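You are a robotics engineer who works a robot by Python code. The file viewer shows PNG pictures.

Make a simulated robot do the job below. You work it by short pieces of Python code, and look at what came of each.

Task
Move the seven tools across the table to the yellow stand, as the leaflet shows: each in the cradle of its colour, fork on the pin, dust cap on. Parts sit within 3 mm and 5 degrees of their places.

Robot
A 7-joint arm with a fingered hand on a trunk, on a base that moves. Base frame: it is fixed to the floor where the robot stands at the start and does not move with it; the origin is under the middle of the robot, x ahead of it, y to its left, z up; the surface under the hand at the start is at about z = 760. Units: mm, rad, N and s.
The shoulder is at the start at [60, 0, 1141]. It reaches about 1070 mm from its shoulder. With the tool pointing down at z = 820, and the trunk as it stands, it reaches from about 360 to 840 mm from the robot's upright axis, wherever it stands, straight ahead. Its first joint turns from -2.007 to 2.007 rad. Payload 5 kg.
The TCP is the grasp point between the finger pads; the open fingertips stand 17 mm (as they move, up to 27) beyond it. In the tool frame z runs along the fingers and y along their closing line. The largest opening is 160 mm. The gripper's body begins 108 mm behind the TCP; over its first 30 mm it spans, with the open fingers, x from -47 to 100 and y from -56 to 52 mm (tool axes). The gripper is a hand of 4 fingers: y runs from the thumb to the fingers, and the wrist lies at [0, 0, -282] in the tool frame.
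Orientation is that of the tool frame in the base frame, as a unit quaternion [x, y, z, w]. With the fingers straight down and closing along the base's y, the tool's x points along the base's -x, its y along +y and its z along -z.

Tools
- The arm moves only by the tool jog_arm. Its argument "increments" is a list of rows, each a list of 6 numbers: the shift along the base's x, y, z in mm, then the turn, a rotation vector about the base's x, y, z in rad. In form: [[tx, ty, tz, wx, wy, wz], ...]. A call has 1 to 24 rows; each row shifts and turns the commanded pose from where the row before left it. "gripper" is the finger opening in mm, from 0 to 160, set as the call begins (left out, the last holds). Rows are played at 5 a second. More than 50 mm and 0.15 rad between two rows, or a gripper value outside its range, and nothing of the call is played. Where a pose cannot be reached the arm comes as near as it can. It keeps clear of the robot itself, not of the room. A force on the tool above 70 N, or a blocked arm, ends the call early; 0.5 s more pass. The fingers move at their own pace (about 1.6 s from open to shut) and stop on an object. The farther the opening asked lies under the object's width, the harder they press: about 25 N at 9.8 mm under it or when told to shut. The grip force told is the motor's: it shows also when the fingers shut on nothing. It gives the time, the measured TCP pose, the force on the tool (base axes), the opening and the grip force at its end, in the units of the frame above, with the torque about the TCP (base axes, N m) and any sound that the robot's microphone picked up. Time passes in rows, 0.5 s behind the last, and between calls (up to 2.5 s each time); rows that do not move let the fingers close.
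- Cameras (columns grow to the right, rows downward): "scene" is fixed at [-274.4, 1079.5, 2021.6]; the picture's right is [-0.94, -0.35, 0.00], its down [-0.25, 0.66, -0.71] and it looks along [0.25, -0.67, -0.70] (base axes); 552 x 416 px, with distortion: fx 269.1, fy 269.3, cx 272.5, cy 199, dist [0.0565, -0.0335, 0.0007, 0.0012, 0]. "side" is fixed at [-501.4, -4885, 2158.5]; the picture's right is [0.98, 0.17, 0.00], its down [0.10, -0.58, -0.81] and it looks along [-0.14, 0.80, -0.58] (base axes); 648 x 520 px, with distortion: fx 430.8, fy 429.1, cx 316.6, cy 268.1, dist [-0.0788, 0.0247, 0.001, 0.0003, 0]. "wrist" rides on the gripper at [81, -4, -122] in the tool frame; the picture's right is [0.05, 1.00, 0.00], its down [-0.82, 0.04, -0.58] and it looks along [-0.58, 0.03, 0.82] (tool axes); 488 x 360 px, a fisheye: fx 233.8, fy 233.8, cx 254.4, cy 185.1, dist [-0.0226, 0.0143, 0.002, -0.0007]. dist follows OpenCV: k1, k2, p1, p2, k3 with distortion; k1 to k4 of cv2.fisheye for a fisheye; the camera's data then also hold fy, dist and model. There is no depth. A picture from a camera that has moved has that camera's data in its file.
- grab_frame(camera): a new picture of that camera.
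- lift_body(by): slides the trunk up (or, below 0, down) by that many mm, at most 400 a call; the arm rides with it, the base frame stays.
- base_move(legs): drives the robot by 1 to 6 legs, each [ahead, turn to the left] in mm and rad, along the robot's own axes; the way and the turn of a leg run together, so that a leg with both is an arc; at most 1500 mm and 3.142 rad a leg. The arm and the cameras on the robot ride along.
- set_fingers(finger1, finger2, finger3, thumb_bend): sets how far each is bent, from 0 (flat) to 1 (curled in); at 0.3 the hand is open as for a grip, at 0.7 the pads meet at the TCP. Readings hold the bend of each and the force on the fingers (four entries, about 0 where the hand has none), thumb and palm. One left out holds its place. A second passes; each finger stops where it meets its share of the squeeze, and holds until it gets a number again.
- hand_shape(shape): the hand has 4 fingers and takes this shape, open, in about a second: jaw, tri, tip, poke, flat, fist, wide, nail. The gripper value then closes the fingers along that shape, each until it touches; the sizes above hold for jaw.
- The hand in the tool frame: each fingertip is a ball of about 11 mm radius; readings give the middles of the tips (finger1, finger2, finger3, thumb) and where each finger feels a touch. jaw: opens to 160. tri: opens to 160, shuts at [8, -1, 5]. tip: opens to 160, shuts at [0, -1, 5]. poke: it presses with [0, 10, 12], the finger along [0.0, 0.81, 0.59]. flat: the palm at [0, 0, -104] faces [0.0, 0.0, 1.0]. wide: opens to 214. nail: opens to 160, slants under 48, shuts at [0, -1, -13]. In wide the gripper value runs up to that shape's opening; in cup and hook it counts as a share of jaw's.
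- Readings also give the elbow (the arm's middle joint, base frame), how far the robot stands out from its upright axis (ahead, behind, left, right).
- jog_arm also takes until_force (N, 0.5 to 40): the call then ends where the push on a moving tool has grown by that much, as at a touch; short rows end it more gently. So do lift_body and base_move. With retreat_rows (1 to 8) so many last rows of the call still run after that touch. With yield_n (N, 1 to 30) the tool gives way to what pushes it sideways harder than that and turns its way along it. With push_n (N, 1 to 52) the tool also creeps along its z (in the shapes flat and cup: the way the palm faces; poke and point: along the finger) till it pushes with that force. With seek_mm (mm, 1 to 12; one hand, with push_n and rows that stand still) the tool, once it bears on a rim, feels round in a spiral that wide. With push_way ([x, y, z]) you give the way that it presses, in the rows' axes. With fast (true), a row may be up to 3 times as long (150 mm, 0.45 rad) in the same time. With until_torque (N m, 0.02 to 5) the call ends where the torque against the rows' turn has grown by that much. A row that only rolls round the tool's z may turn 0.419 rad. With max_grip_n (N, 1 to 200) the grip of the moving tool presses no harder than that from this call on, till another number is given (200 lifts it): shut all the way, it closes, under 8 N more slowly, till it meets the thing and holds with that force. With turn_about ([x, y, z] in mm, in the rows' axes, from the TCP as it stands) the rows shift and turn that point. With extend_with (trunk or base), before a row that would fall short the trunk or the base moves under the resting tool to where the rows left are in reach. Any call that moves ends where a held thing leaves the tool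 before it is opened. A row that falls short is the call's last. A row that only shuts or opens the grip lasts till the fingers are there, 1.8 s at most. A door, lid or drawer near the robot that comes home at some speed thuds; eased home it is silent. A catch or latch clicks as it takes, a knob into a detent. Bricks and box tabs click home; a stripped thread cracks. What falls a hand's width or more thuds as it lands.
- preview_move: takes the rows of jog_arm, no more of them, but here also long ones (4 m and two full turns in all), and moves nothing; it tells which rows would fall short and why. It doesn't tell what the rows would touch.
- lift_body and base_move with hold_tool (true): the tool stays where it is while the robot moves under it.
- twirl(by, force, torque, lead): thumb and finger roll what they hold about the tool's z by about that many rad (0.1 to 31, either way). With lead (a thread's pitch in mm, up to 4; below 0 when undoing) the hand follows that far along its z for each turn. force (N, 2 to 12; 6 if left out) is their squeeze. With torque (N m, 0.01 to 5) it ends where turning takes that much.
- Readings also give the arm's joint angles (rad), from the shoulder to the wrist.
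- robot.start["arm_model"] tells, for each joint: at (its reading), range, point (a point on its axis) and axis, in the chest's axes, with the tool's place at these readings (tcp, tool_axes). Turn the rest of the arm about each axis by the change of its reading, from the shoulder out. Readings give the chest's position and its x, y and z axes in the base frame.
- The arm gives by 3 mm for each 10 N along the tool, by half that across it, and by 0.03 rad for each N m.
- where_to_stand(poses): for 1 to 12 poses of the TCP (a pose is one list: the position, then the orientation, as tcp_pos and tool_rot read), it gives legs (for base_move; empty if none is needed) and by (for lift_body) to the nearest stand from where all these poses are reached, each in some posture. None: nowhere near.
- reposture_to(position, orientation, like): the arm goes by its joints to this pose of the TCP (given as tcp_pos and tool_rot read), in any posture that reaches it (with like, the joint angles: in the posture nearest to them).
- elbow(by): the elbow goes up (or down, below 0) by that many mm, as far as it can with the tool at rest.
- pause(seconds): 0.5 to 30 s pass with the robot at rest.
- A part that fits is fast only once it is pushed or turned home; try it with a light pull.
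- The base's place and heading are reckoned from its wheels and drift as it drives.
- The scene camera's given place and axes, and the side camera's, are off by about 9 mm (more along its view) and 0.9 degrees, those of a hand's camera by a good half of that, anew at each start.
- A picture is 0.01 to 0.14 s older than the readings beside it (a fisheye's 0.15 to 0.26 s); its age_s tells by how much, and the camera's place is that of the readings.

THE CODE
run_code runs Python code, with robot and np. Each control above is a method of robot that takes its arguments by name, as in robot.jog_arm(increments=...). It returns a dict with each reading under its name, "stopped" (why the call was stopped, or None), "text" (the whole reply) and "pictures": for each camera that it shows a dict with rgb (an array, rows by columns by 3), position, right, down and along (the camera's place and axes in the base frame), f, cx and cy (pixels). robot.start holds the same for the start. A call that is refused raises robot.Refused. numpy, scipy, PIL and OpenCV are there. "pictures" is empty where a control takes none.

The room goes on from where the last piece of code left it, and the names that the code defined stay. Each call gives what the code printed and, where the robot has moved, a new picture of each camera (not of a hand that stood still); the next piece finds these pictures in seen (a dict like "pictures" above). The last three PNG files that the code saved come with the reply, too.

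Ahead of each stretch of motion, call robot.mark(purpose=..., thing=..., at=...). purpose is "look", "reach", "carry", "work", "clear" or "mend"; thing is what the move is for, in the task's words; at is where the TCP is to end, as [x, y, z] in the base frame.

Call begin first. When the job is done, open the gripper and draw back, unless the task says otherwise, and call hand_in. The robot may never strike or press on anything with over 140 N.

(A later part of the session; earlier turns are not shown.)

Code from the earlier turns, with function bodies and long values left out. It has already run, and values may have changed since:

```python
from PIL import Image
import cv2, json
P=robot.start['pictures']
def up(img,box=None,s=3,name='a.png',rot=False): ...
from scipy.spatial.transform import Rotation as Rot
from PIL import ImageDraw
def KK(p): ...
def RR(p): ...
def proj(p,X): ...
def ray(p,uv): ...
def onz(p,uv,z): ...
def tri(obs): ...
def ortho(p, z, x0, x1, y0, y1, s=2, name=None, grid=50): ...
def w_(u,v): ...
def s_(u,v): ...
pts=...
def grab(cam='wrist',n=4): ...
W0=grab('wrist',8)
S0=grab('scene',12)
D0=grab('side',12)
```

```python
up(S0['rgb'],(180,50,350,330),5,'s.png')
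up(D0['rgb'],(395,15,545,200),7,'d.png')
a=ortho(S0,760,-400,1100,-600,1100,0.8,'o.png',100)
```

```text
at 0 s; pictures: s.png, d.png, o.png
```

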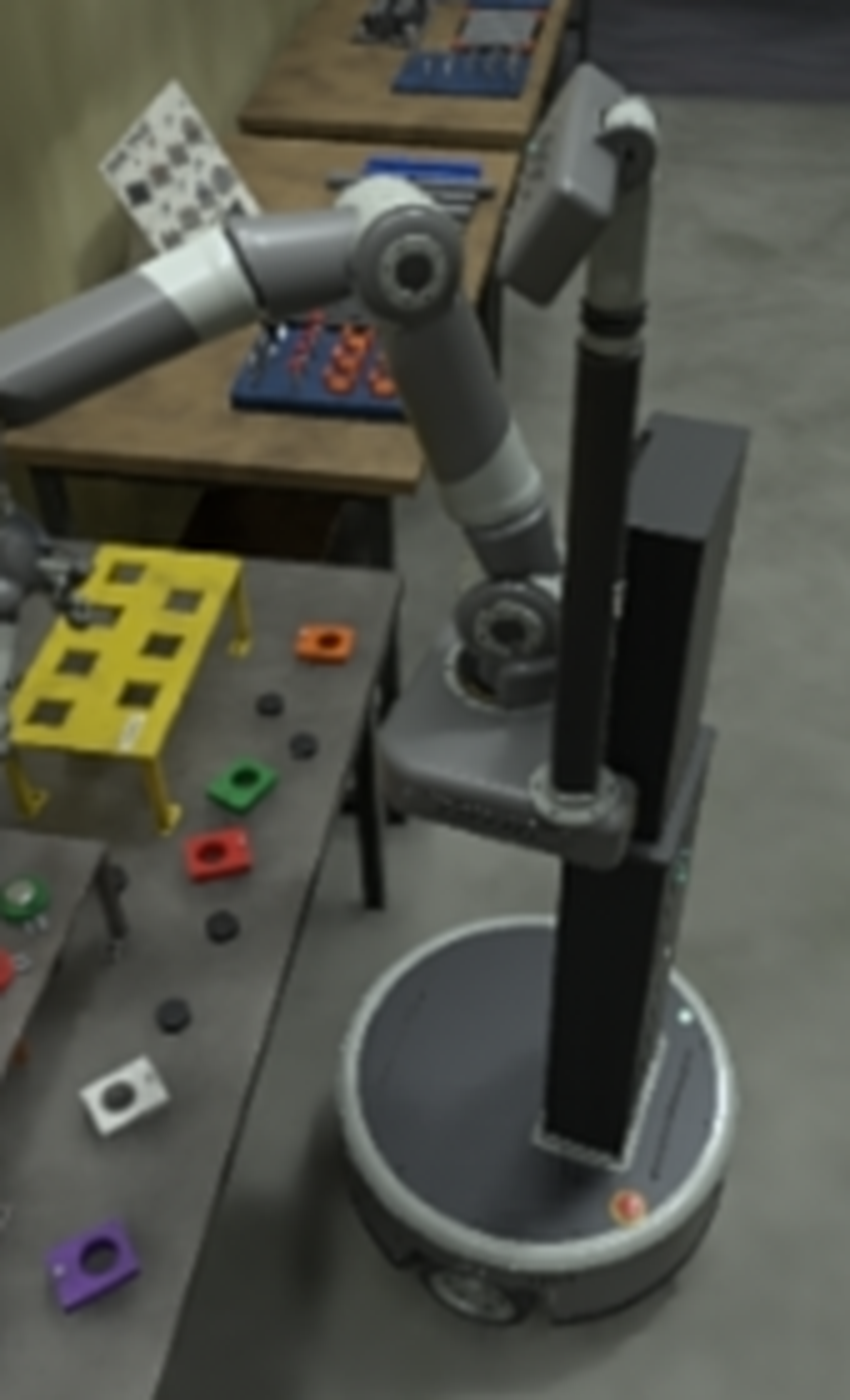

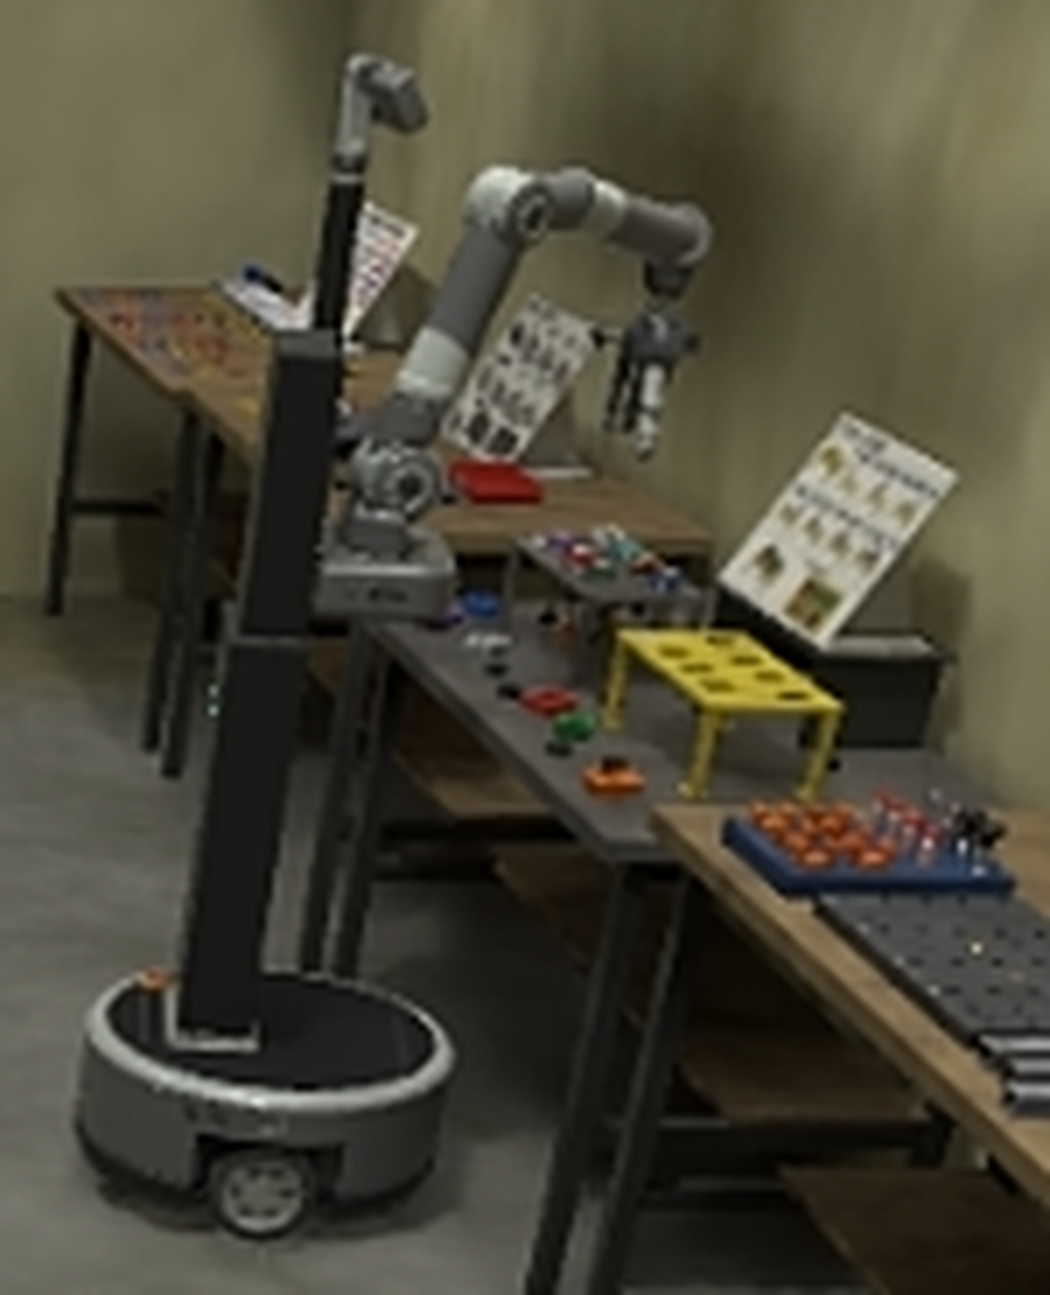

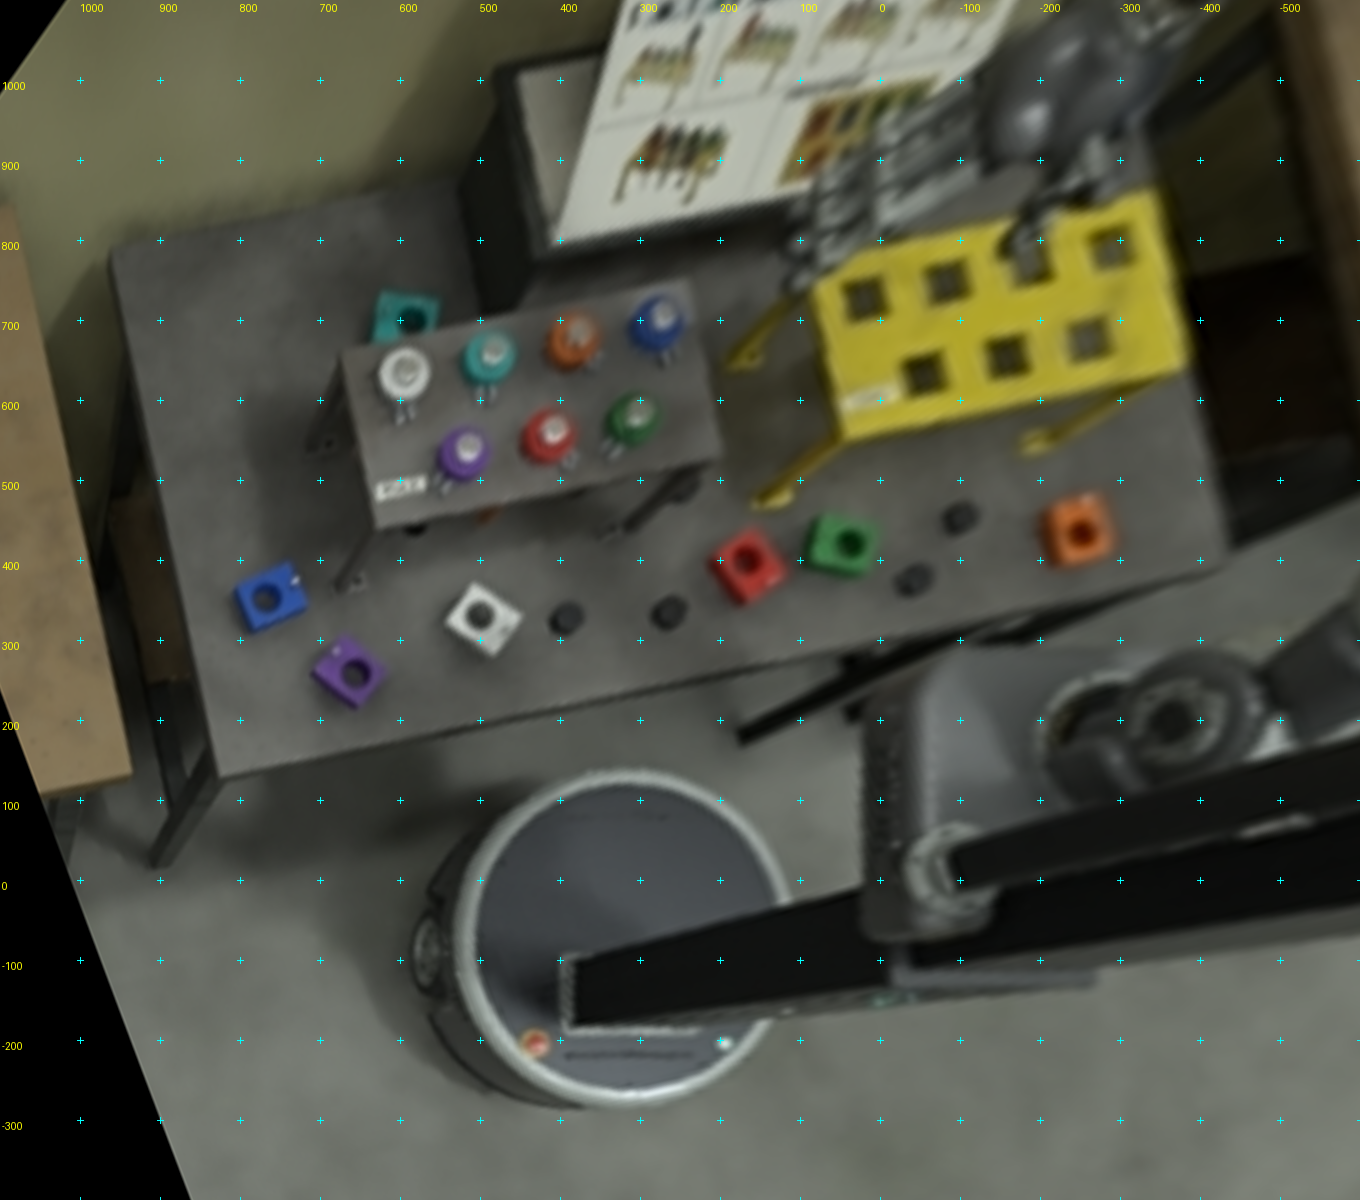

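```python
def d_(u,v): return (440+u/12-0.5,70+v/12-0.5)
A=np.radians(11.5); RT=Rot.from_euler('z',A).as_matrix()
def T(X): return np.asarray(X)@RT   # base->table
def B(U): return np.asarray(U)@RT.T
print('cap7',T(onz(D0,d_(888,648),768)),T(onz(W0,w_(1043,488),772)))
print('orange side',T(onz(D0,d_(512,672),780)),T(onz(W0,w_(1303,824),780)),T(onz(S0,s_(1175,348),780)))
print('red side',T(onz(D0,d_(400,535),780)),T(onz(W0,w_(893,932),780)),T(onz(S0,s_(1034,601),780)))
print('teal',T(onz(W0,w_(407,549),780)),T(onz(S0,s_(510,848),780)))
print('blue',T(onz(W0,w_(152,882),780)),T(onz(S0,s_(710,1180),780)))
X,e=tri([(W0,w_(473,478)),(S0,s_(552,672))]);print('leaflet ll',T(X),e)
X,e=tri([(W0,w_(449,497)),(S0,s_(560,695))]);print('box ll',T(X),e)
X,e=tri([(W0,w_(1023,413)),(D0,d_(868,452))]);print('leaflet lr',T(X),e)
X,e=tri([(S0,s_(530,133)),(D0,d_(1103,158))]);print('leaflet ur',T(X),e)
X,e=tri([(S0,s_(250,433)),(D0,d_(905,46))]);print('leaflet ul',T(X),e)
for k,a,b,c in [('fl',(981,792),(967,485),(516,425)),('bl',(891,517),(790,470),(738,425)),('fr',(1353,651),(1068,248),(660,552)),('br',(1254,465),(900,237),(908,550))]:
    X,e=tri([(W0,w_(*a)),(S0,s_(*b)),(D0,d_(*c))]);print(k,T(X),e,T(onz(W0,w_(*a),900)))
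def Rdown(yaw): return Rot.from_euler('z',yaw)*Rot.from_quat([0,1,0,0])
def pose(U,yaw): return list(map(float,B(U)))+list(map(float,Rdown(A+yaw).as_quat()))
poses=[pose([790,450,785],0),pose([790,-190,775],0),pose([470,680,785],0),pose([371,184,775],0),pose([395,60,785],0),pose([362,-325,785],0),pose([640,-320,1080],0),pose([647,572,1080],0)]
r=robot.where_to_stand(poses=poses);print(r['text'])
```

```text
cap7 [ 796.01 -116.44  768.  ] [ 772.71 -185.08  772.  ]
orange side [ 398.88 -239.4   780.  ] [ 359.66 -326.45  780.  ] [ 368.1 -313.3  780. ]
red side [438.59 181.46 780.  ] [409.33  88.21 780.  ] [418.98  96.31 780.  ]
teal [787.62 439.14 780.  ] [789.11 442.6  780.  ]
blue [477.46 683.92 780.  ] [492.16 687.51 780.  ]
leaflet ll [758.59 340.46 902.47] [array([0. , 1.1]), array([0.4, 0.3])]
box ll [744.36 359.27 898.74] [array([0. , 0.3]), array([0.1, 0.1])]
leaflet lr [745.1  -81.96 930.  ] [array([-0.2,  2.6]), array([-0.5,  0.4])]
leaflet ur [ 901.58  -66.32 1182.35] [array([-0.9, -1. ]), array([-0.5,  0.5])]
leaflet ul [ 895.32  353.62 1190.01] [array([-1.7, -1.5]), array([-0.7,  0.6])]
fl [478.22  61.36 912.78] [array([ 3.4, -0.1]), array([ 0.1, -1.3]), array([-0.2,  0.3])] [478.72  49.38 900.  ]
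bl [673.39  56.88 908.48] [array([1.7, 0.4]), array([-1.9, -2.4]), array([-1.5,  1. ])] [677.46  49.71 900.  ]
fr [ 478.23 -316.45  912.48] [array([ 1.8, -0.4]), array([ 0.8, -0.2]), array([ 0.4, -0.3])] [ 479.04 -343.12  900.  ]
br [ 681.83 -323.3   910.44] [array([3.2, 2.1]), array([ 0.5, -1.5]), array([-0.9,  0.5])] [ 680.32 -347.11  900.  ]
legs: [[0.0, 0.983], [270.4, 0.0], [0.0, -0.983]]
by: 200.0
at 0 s; pictures: scene, wrist, side
```

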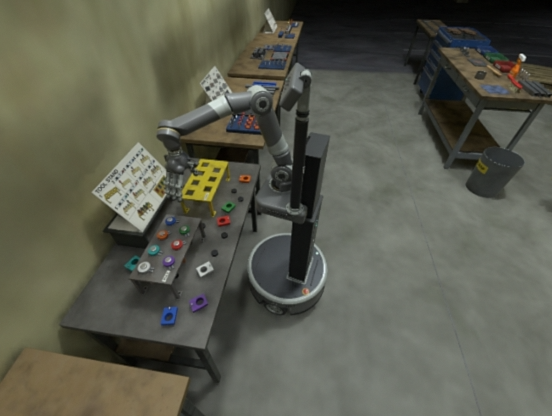

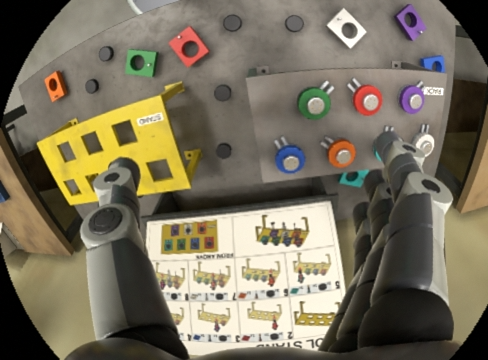

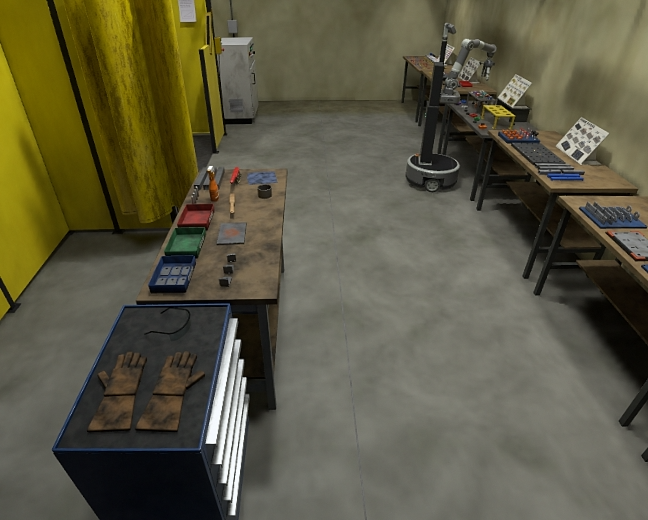

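```python
LOG=[]
def brief(r,keys=('stopped','tcp_pos','force','ft_torque','finger_gap','grip_force')):
    print({k:r.get(k) for k in keys})
VIEWS={}
def snap(name,r=None,n=3):
    p=grab('wrist',n)
    if r is not None: p['rd']={k:v for k,v in r.items() if k!='pictures'}
    VIEWS[name]=p; return p
W0['rd']={k:v for k,v in robot.start.items() if k!='pictures'}; VIEWS['start']=W0
tgt=B([12,150,0]); d=tgt[:2]-np.array([2.6,-2.0]); h=np.arctan2(-d[1],-d[0]); L=np.hypot(*d)
print(h,L)
robot.mark(purpose='reach',thing='red cradle',at=[float(x) for x in B([462,457,1163])])
r=robot.base_move(legs=[[0,float(h-0.002)],[-float(L),0]]);print(r['text'])
p=snap('b1',r); up(p['rgb'],None,3,'w1.png',True)
hh=r['robot x, y, heading'][2]
if r['stopped'] is None:
    r=robot.base_move(legs=[[0,float(A-hh)]]);print(r['text'])
    p=snap('b2',r); up(p['rgb'],None,3,'w2.png',True)
```

```text
-1.4345993081036141 152.79608689656158
t: 5.0
tcp_pos: [341.5, -262.3, 1162.5]
tool_rot: [0.664, 0.748, 0.0, 0.001]
force: [0.2, 0.5, -0.6]
ft_torque: [-0.01, -0.02, -0.03]
finger_gap: 160.3
grip_force: 0.0
shape: jaw
bend: [0.3, 0.3, 0.3, 0.3]
finger forces: [0.0, 0.1, 0.0, 0.1, 0.1, 0.0]
fingertips: [[29.8, 89.9, 5.9], [0.2, 89.3, 6.2], [-30.3, 90.5, 5.7], [0.5, -91.9, 4.7]]
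joint angles: [-0.237, 0.197, 0.494, 1.672, -0.55, 1.541, -1.274]
elbow: [46.2, -7.6, 1513.4]
trunk travel left (down, up): [-750.0, 240.0]
robot x, y, heading: [-22.0, 150.6, -1.456]
stands out: [508.0, 302.0, 409.0, 345.0]
chest position: [-16.9, 147.6, 1140.2]
chest axes: [[0.1207, -0.9927, -0.001], [0.9927, 0.1207, -0.0001], [0.0003, -0.0009, 1.0]]
t: 9.4
tcp_pos: [353.6, 549.3, 1162.2]
tool_rot: [-0.113, 0.994, 0.0, 0.001]
force: [-0.4, -0.7, -0.3]
ft_torque: [0.0, -0.03, 0.01]
finger_gap: 160.3
grip_force: 0.1
shape: jaw
bend: [0.3, 0.3, 0.3, 0.3]
finger forces: [0.0, 0.0, 0.0, 0.1, 0.0, 0.0]
fingertips: [[29.8, 89.9, 5.9], [0.2, 89.3, 6.2], [-30.3, 90.5, 5.7], [0.5, -91.9, 4.7]]
joint angles: [-0.237, 0.199, 0.492, 1.672, -0.548, 1.541, -1.274]
elbow: [129.4, 227.2, 1513.5]
trunk travel left (down, up): [-750.0, 240.0]
robot x, y, heading: [-14.6, 152.5, 0.225]
stands out: [507.0, 302.0, 409.0, 345.0]
chest position: [-17.7, 149.6, 1141.1]
chest axes: [[0.9742, 0.2256, 0.0], [-0.2256, 0.9742, -0.0001], [0.0, 0.0001, 1.0]]
at 9 s; pictures: scene, wrist, side, w1.png, w2.png
```

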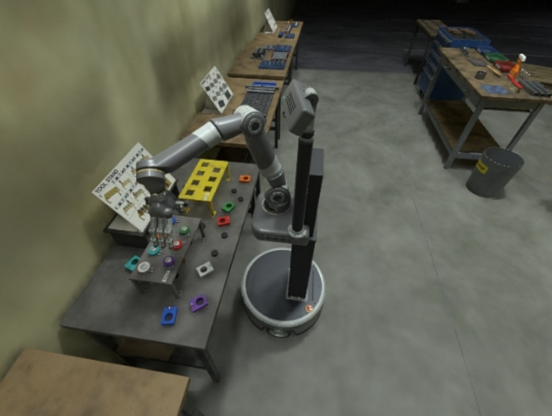

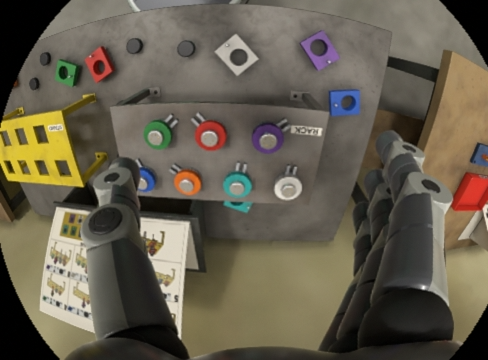

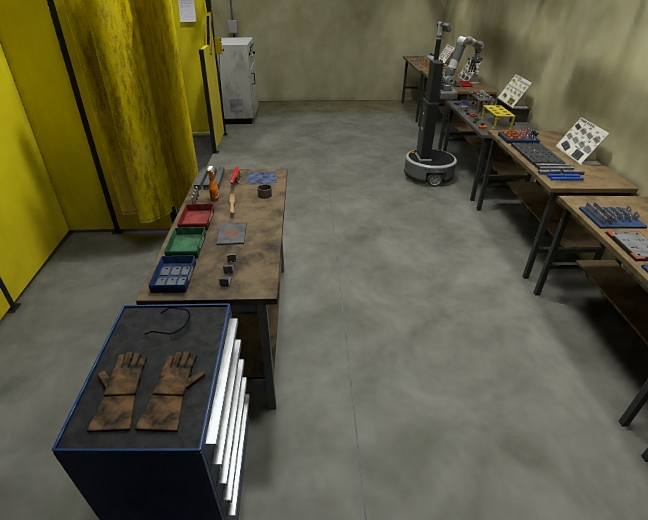

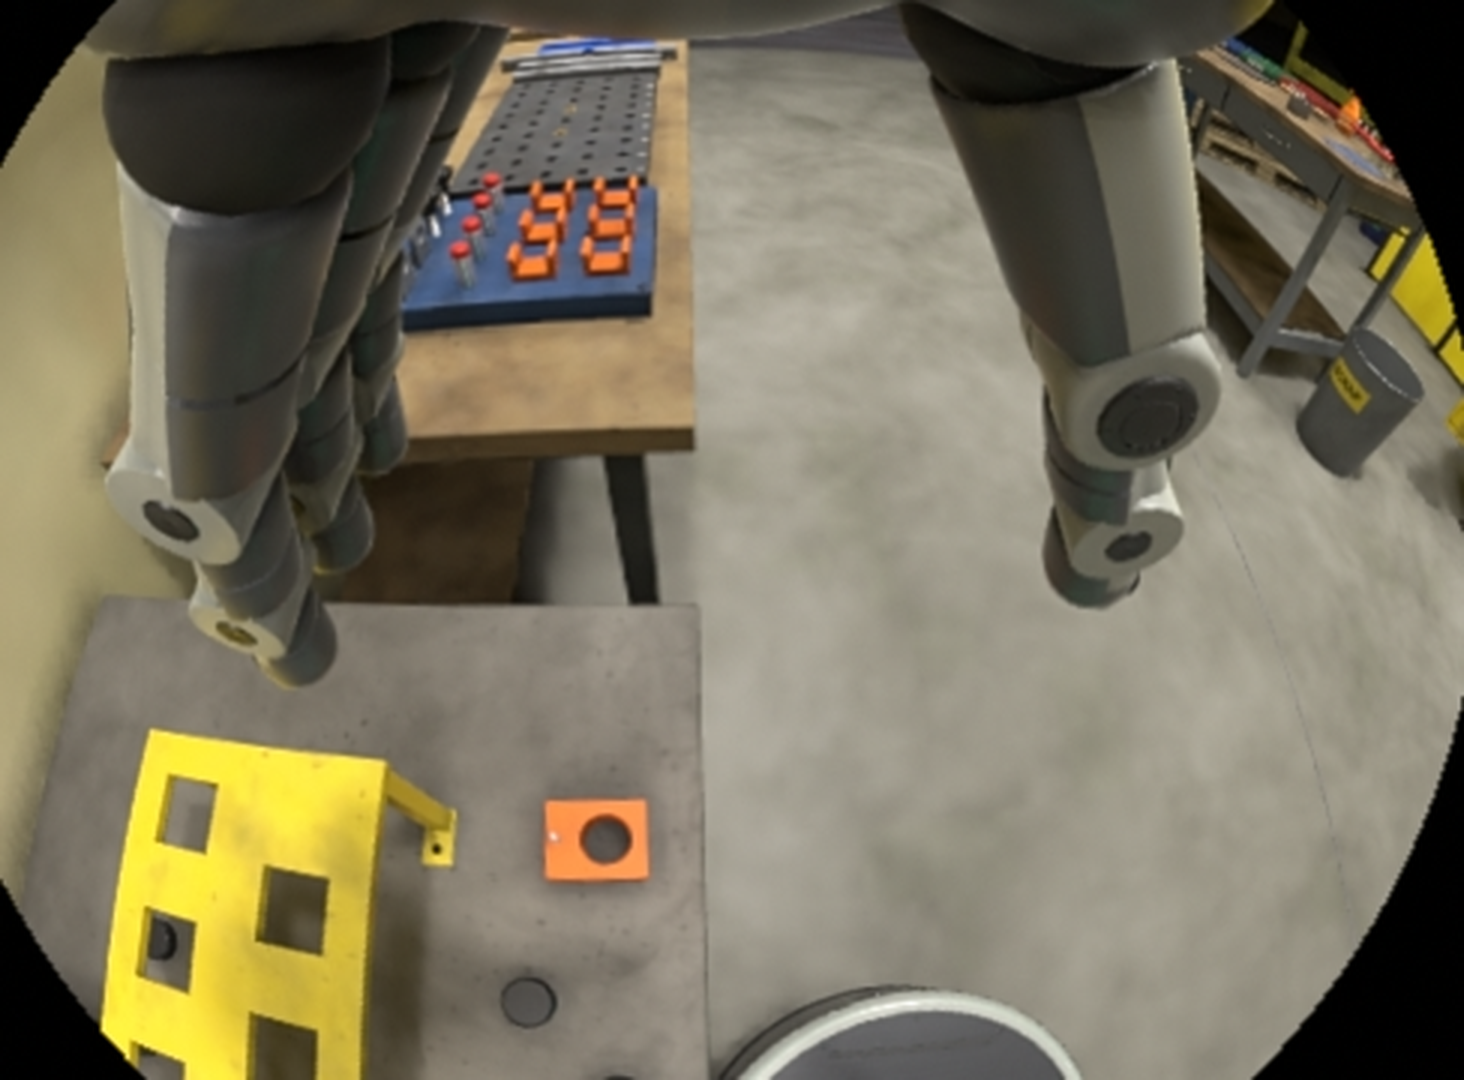

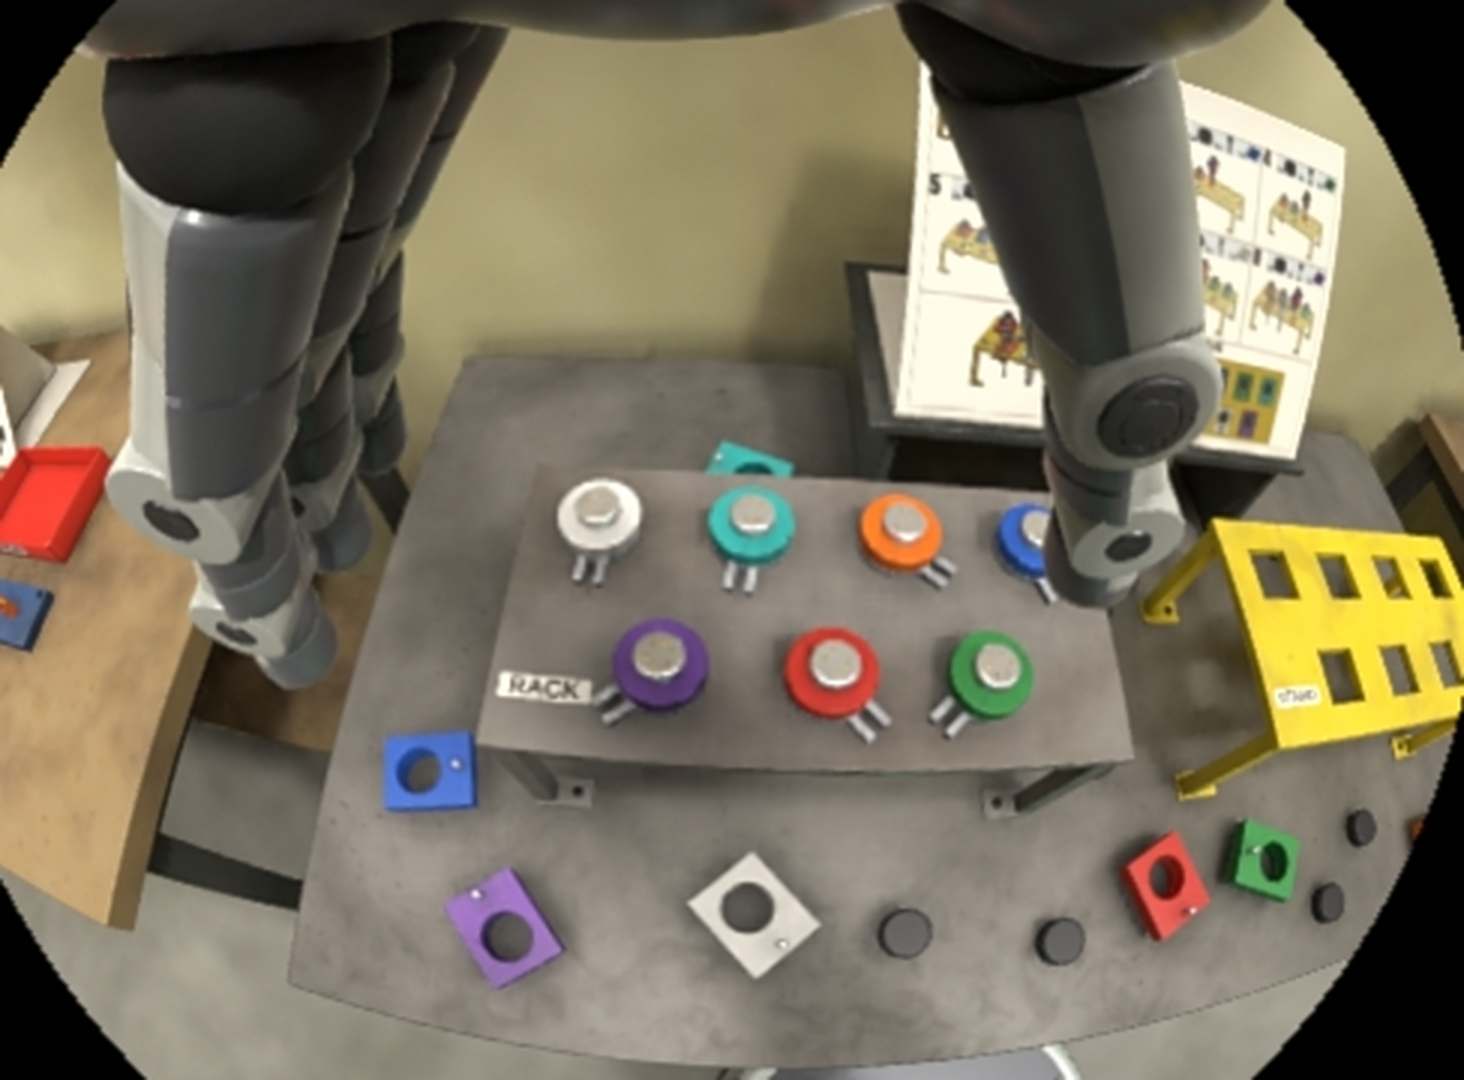

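```python
def orthoT(p,z,u0,u1,v0,v1,s=2,name=None,grid=50,interp=cv2.INTER_CUBIC):
    us=np.arange(u1,u0,-1/s); vs=np.arange(v1,v0,-1/s)
    V,U=np.meshgrid(vs,us)
    uv=proj(p,B(np.stack([U,V,np.full_like(U,z)],-1))).astype(np.float32)
    im=cv2.remap(p['rgb'],uv[...,0],uv[...,1],interp)
    I=Image.fromarray(im); D=ImageDraw.Draw(I)
    if grid:
        for x in np.arange(np.ceil(u0/grid)*grid,u1,grid):
            for y in np.arange(np.ceil(v0/grid)*grid,v1,grid):
                u=(v1-y)*s;v=(u1-x)*s; D.line([u-3,v,u+3,v],fill=(0,255,255));D.line([u,v-3,u,v+3],fill=(0,255,255))
            D.text((2,(u1-x)*s),str(int(x)),fill=(255,255,0))
        for y in np.arange(np.ceil(v0/grid)*grid,v1,grid): D.text(((v1-y)*s,2),str(int(y)),fill=(255,255,0))
    if name: I.save(name)
    return I
p=VIEWS['b2']
orthoT(p,925,440,720,220,650,3.4,'o1.png')
orthoT(p,785,300,560,-200,780,1.5,'o2.png')
a=orthoT(VIEWS['start'],910,450,720,-370,90,2)
b=orthoT(VIEWS['b2'],910,450,720,-370,90,2)
c=orthoT(VIEWS['b1'],910,450,720,-370,90,2)
Image.fromarray(np.vstack([a,b,c])).save('o3.png')
```

```text
at 9 s; pictures: o1.png, o2.png, o3.png
```

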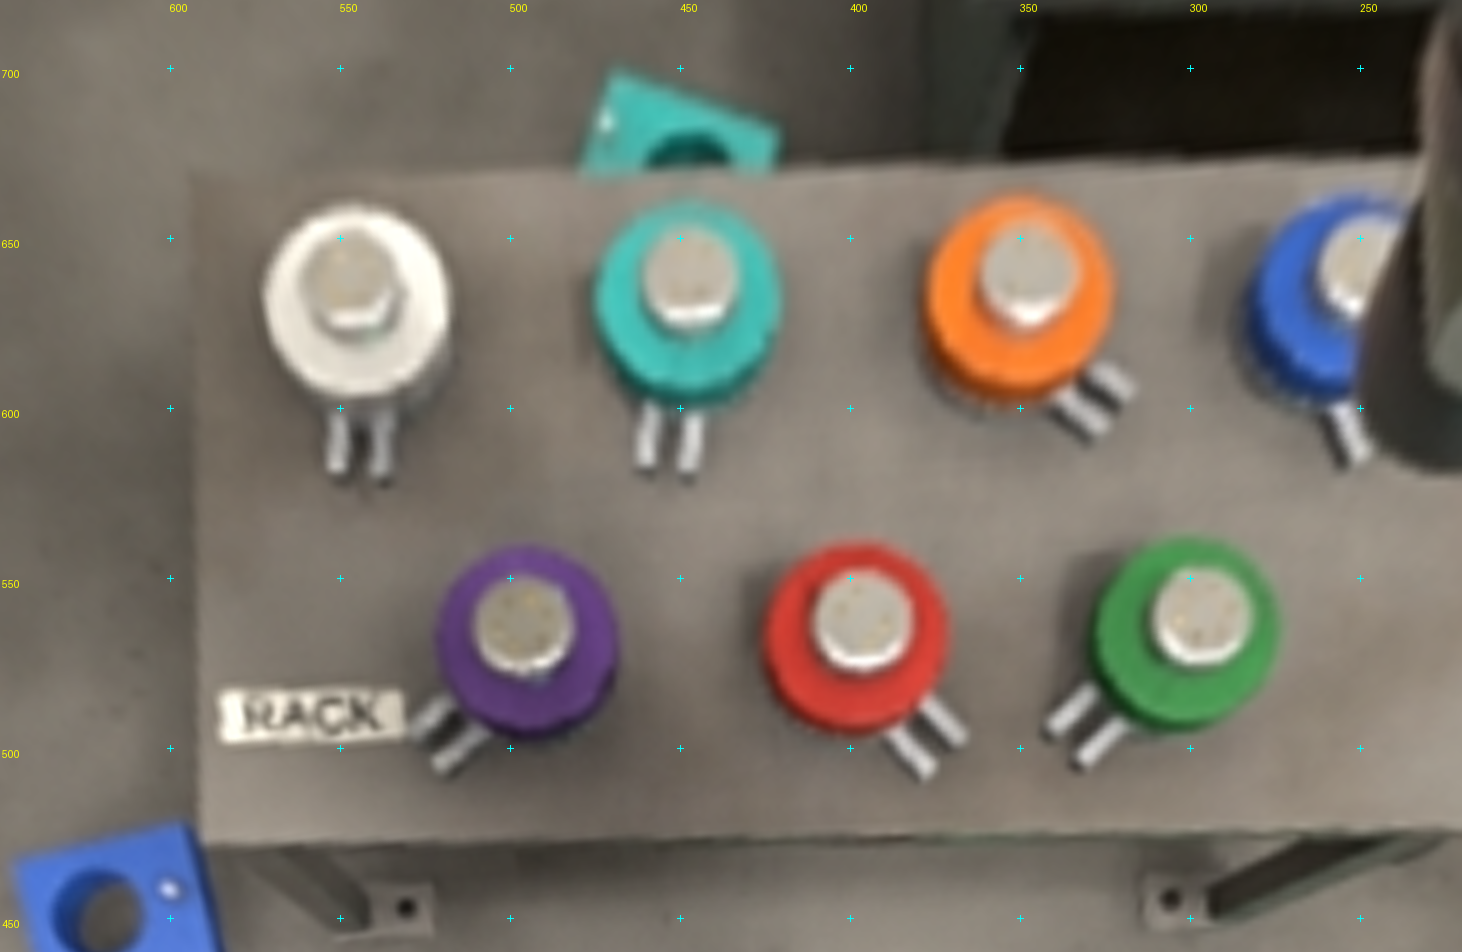

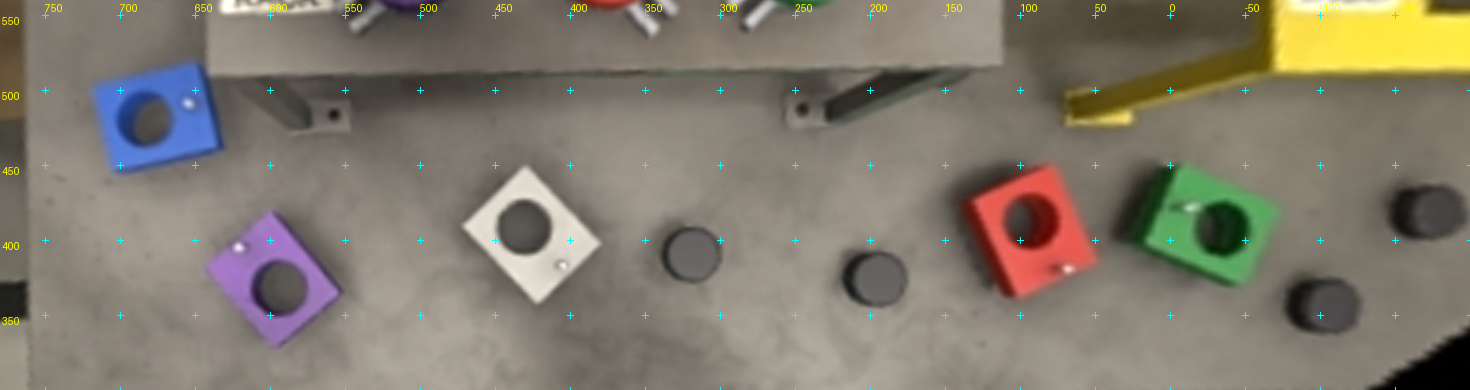

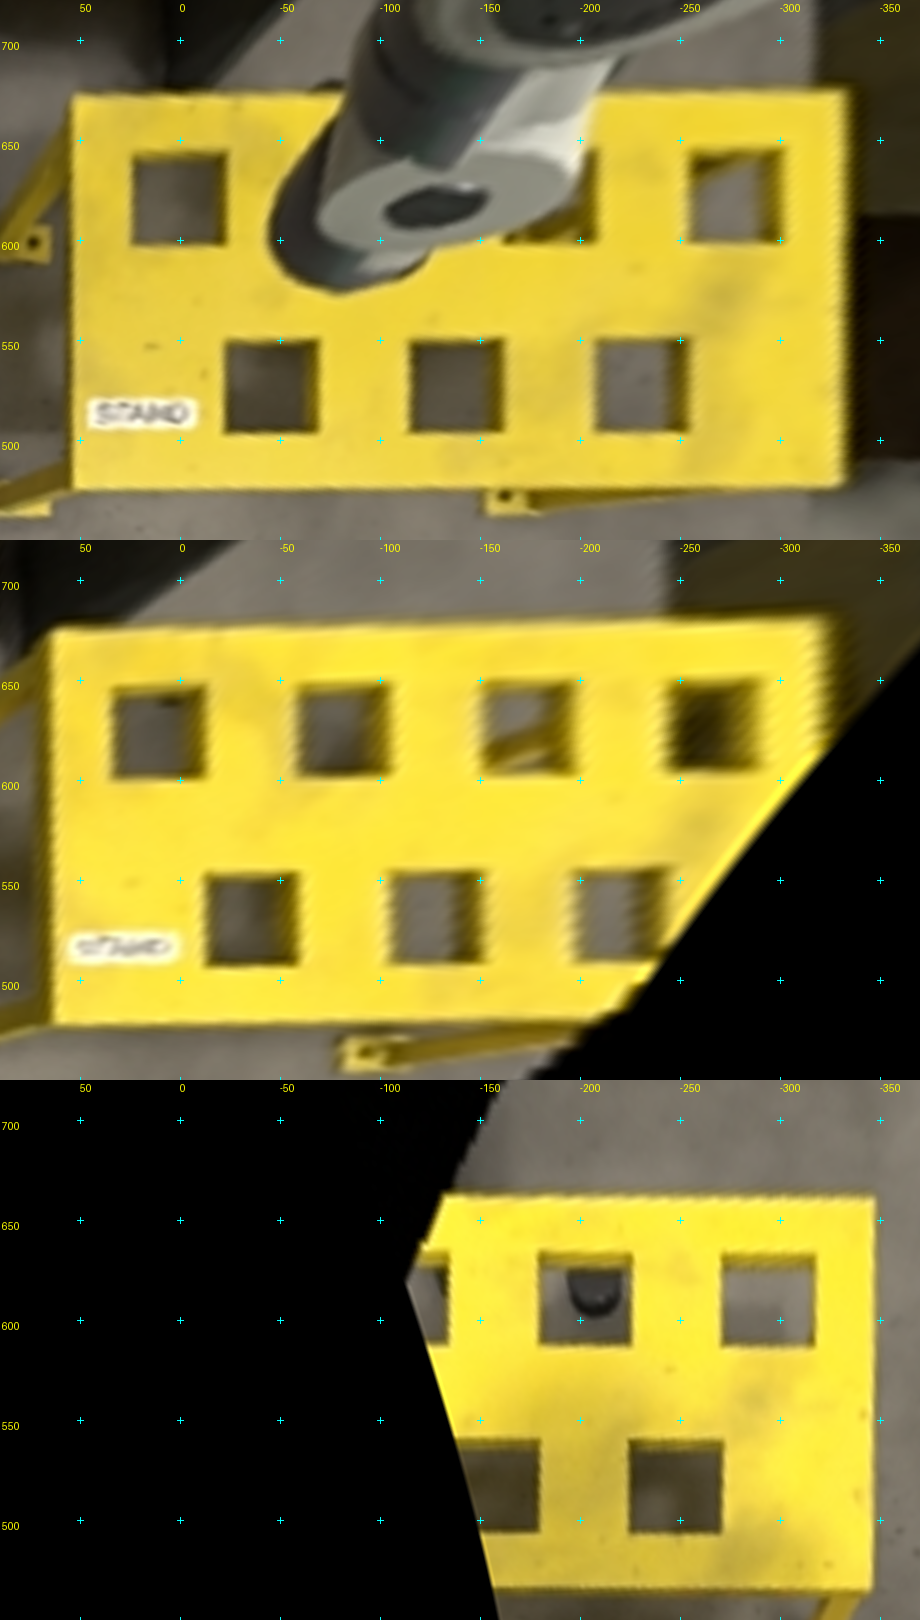

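```python
from scipy.interpolate import CubicSpline, PchipInterpolator
ST={'r':r}
def keep(r):
    ST['r']=r; LOG.append({k:v for k,v in r.items() if k!='pictures'}); return r
def curpose():
    r=ST['r']; return np.array(r['tcp_pos'],float),Rot.from_quat(r['tool_rot'])
def psi_of(R):
    x=T(R.as_matrix()[:,0]); return np.degrees(np.arctan2(-x[1],-x[0]))
def Rpsi(psi): return Rdown(A+np.radians(psi))
def path_rows(wps,R1=None,dpsi=None,step=42,rstep=0.13,ease=True,turn=(0,1),round_=40,start=None):
    # wps: table-frame waypoints; corners rounded; rotation spread over the part 'turn' of the way
    p0,R0=curpose() if start is None else start
    pts=[p0]+[B(w) for w in wps]
    dense=[pts[0]]
    for i in range(1,len(pts)-1):
        a,b,c=pts[i-1],pts[i],pts[i+1]
        la,lc=np.linalg.norm(b-a),np.linalg.norm(c-b)
        rr=round_[i-1] if hasattr(round_,'__len__') else round_
        ra=min(rr,la*(0.5 if i>1 else 0.95)); rc=min(rr,lc*(0.5 if i<len(pts)-2 else 0.95))
        s=b+(a-b)/max(la,1e-9)*ra; e=b+(c-b)/max(lc,1e-9)*rc
        for t in np.linspace(0,1,12): dense.append((1-t)**2*s+2*t*(1-t)*b+t*t*e)
    dense.append(pts[-1]); dense=np.array(dense)
    sl=np.r_[0,np.cumsum(np.linalg.norm(np.diff(dense,axis=0),axis=1)+1e-9)]; L=sl[-1]
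    if R1 is None: R1=R0
    # yaw part (may be the long way round) and the rest
    if dpsi is None:
        dpsi=(psi_of(R1)-psi_of(R0)+180)%360-180
    Rz=Rot.from_euler('z',np.radians(dpsi)); rest=(R1*(Rz*R0).inv()).as_rotvec()
    ang=abs(np.radians(dpsi))+np.linalg.norm(rest)
    ss=np.linspace(0,1,400)
    fr=np.clip((ss-turn[0])/(turn[1]-turn[0]),0,1)
    cost=np.maximum(np.diff(ss)*L/step,np.diff(fr)*ang/rstep); ct=np.r_[0,np.cumsum(cost+1e-9)]
    n0=ct[-1]
    if ease and n0>1.5:
        n=int(np.ceil(n0+1.4)); w=np.ones(n); w[0]=0.5; w[-1]=0.35
        if n>4: w[-2]=0.75
    else:
        n=max(1,int(np.ceil(n0))); w=np.ones(n)
    tt=np.r_[0,np.cumsum(w)]/w.sum()*n0
    s=np.interp(tt,ct,ss); f=np.interp(s,ss,fr)
    Pp=np.stack([np.interp(s*L,sl,dense[:,k]) for k in range(3)],1)
    Rs=[Rot.from_rotvec(rest*x)*Rot.from_euler('z',np.radians(dpsi)*x)*R0 for x in f]
    rows=[list(map(float,np.r_[Pp[i+1]-Pp[i],(Rs[i+1]*Rs[i].inv()).as_rotvec()])) for i in range(n)]
    return rows
def play(rows,**kw):
    n=len(rows); k=int(np.ceil(n/24)); m=int(np.ceil(n/k))
    for i in range(0,n,m):
        r=keep(robot.jog_arm(increments=rows[i:i+m],**kw))
        if r['stopped']: break
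    return r
def show(r=None):
    r=r or ST['r']; R=Rot.from_quat(r['tool_rot']); z=T(R.as_matrix()[:,2])
    print('t',r['t'],'stop',r['stopped'],'T',np.round(T(r['tcp_pos']),1),'psi %.2f'%psi_of(R),'zdir',np.round(z[:2]*1000),'F',np.round(T(r['force']),1),'M',np.round(T(r['ft_torque']),2),'gap',r['finger_gap'],'gf',r['grip_force'])
    ex=[l for l in r['text'].split('\n') if not any(l.startswith(k) for k in ('t:','tcp_pos','tool_rot','force:','ft_torque','finger_gap','grip_force','shape','bend','finger forces','fingertips','joint angles','elbow','trunk','robot x','stands','chest'))]
    if ex: print('   ',ex)
def mark(purpose,thing,U): robot.mark(purpose=purpose,thing=thing,at=[float(round(x,1)) for x in B(U)])
def prev(rows):
    return robot.preview_move(increments=rows)['text']
show()
rows=path_rows([[425,230,1050],[402,92,900]],Rpsi(26)); print(len(rows),prev(rows))
rows=path_rows([[425,230,1050],[402,92,900],[402,92,790]],Rpsi(26)); print(len(rows),prev(rows))
mark('reach','red cradle',[406,92,790])
r=play(path_rows([[425,230,1050]],Rpsi(12)),gripper=100); show(); p=snap('a1',r); up(p['rgb'],None,3,'w1.png',True)
if not r['stopped']:
    r=play(path_rows([[405,110,980],[400,90,900]],Rpsi(26))); show(); p=snap('a2',r); up(p['rgb'],None,3,'w2.png',True)
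print(r['text'])
```

```text
t 9.4 stop None T [ 456.   467.8 1162.2] psi 1.47 zdir [ 2. -0.] F [-0.5 -0.6 -0.3] M [-0.01 -0.03  0.01] gap 160.3 gf 0.1
13 every row is in reach
fingertips at the last pose, as now bent (base frame): [[296.0, 223.0, 895.0], [320.0, 241.0, 895.0], [344.0, 260.0, 894.0], [431.0, 97.0, 896.0]]
16 every row is in reach
fingertips at the last pose, as now bent (base frame): [[296.0, 223.0, 785.0], [320.0, 241.0, 785.0], [343.0, 260.0, 784.0], [431.0, 97.0, 786.0]]
t 11.5 stop None T [ 424.5  229.  1049.1] psi 11.93 zdir [-0.  8.] F [ 0.5 -0.2 -1. ] M [-0.01 -0.02  0.01] gap 98.9 gf 0.0
    ["joints allow a turn about the tool's z of: [4.887, -1.047]"]
t 13.4 stop None T [399.5  91.8 903.8] psi 25.84 zdir [-1. -4.] F [-0.1  0.5 -0.4] M [-0.02 -0.02  0.04] gap 99.0 gf 0.1
    ["joints allow a turn about the tool's z of: [6.283, -1.396]"]
t: 13.4
tcp_pos: [373.2, 169.6, 903.8]
tool_rot: [-0.32, 0.947, -0.002, -0.001]
force: [-0.2, 0.5, -0.4]
ft_torque: [-0.02, -0.02, 0.04]
finger_gap: 99.0
grip_force: 0.1
shape: jaw
bend: [0.45, 0.45, 0.45, 0.45]
finger forces: [0.0, 0.0, 0.0, 0.0, 0.1, 0.1]
fingertips: [[30.3, 60.1, 5.5], [-0.3, 60.1, 6.3], [-30.1, 60.2, 6.7], [0.1, -62.1, 3.9]]
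joint angles: [0.246, 0.188, 0.045, 2.461, -0.171, 0.571, -2.32]
elbow: [153.2, 163.6, 1511.8]
joints allow a turn about the tool's z of: [6.283, -1.396]
trunk travel left (down, up): [-750.0, 240.0]
robot x, y, heading: [-14.7, 152.5, 0.225]
stands out: [443.0, 302.0, 345.0, 345.0]
chest position: [-17.9, 149.7, 1141.1]
chest axes: [[0.9744, 0.2247, 0.0001], [-0.2247, 0.9744, -0.0002], [-0.0002, 0.0002, 1.0]]
at 13 s; pictures: scene, wrist, side, w1.png, w2.png
```

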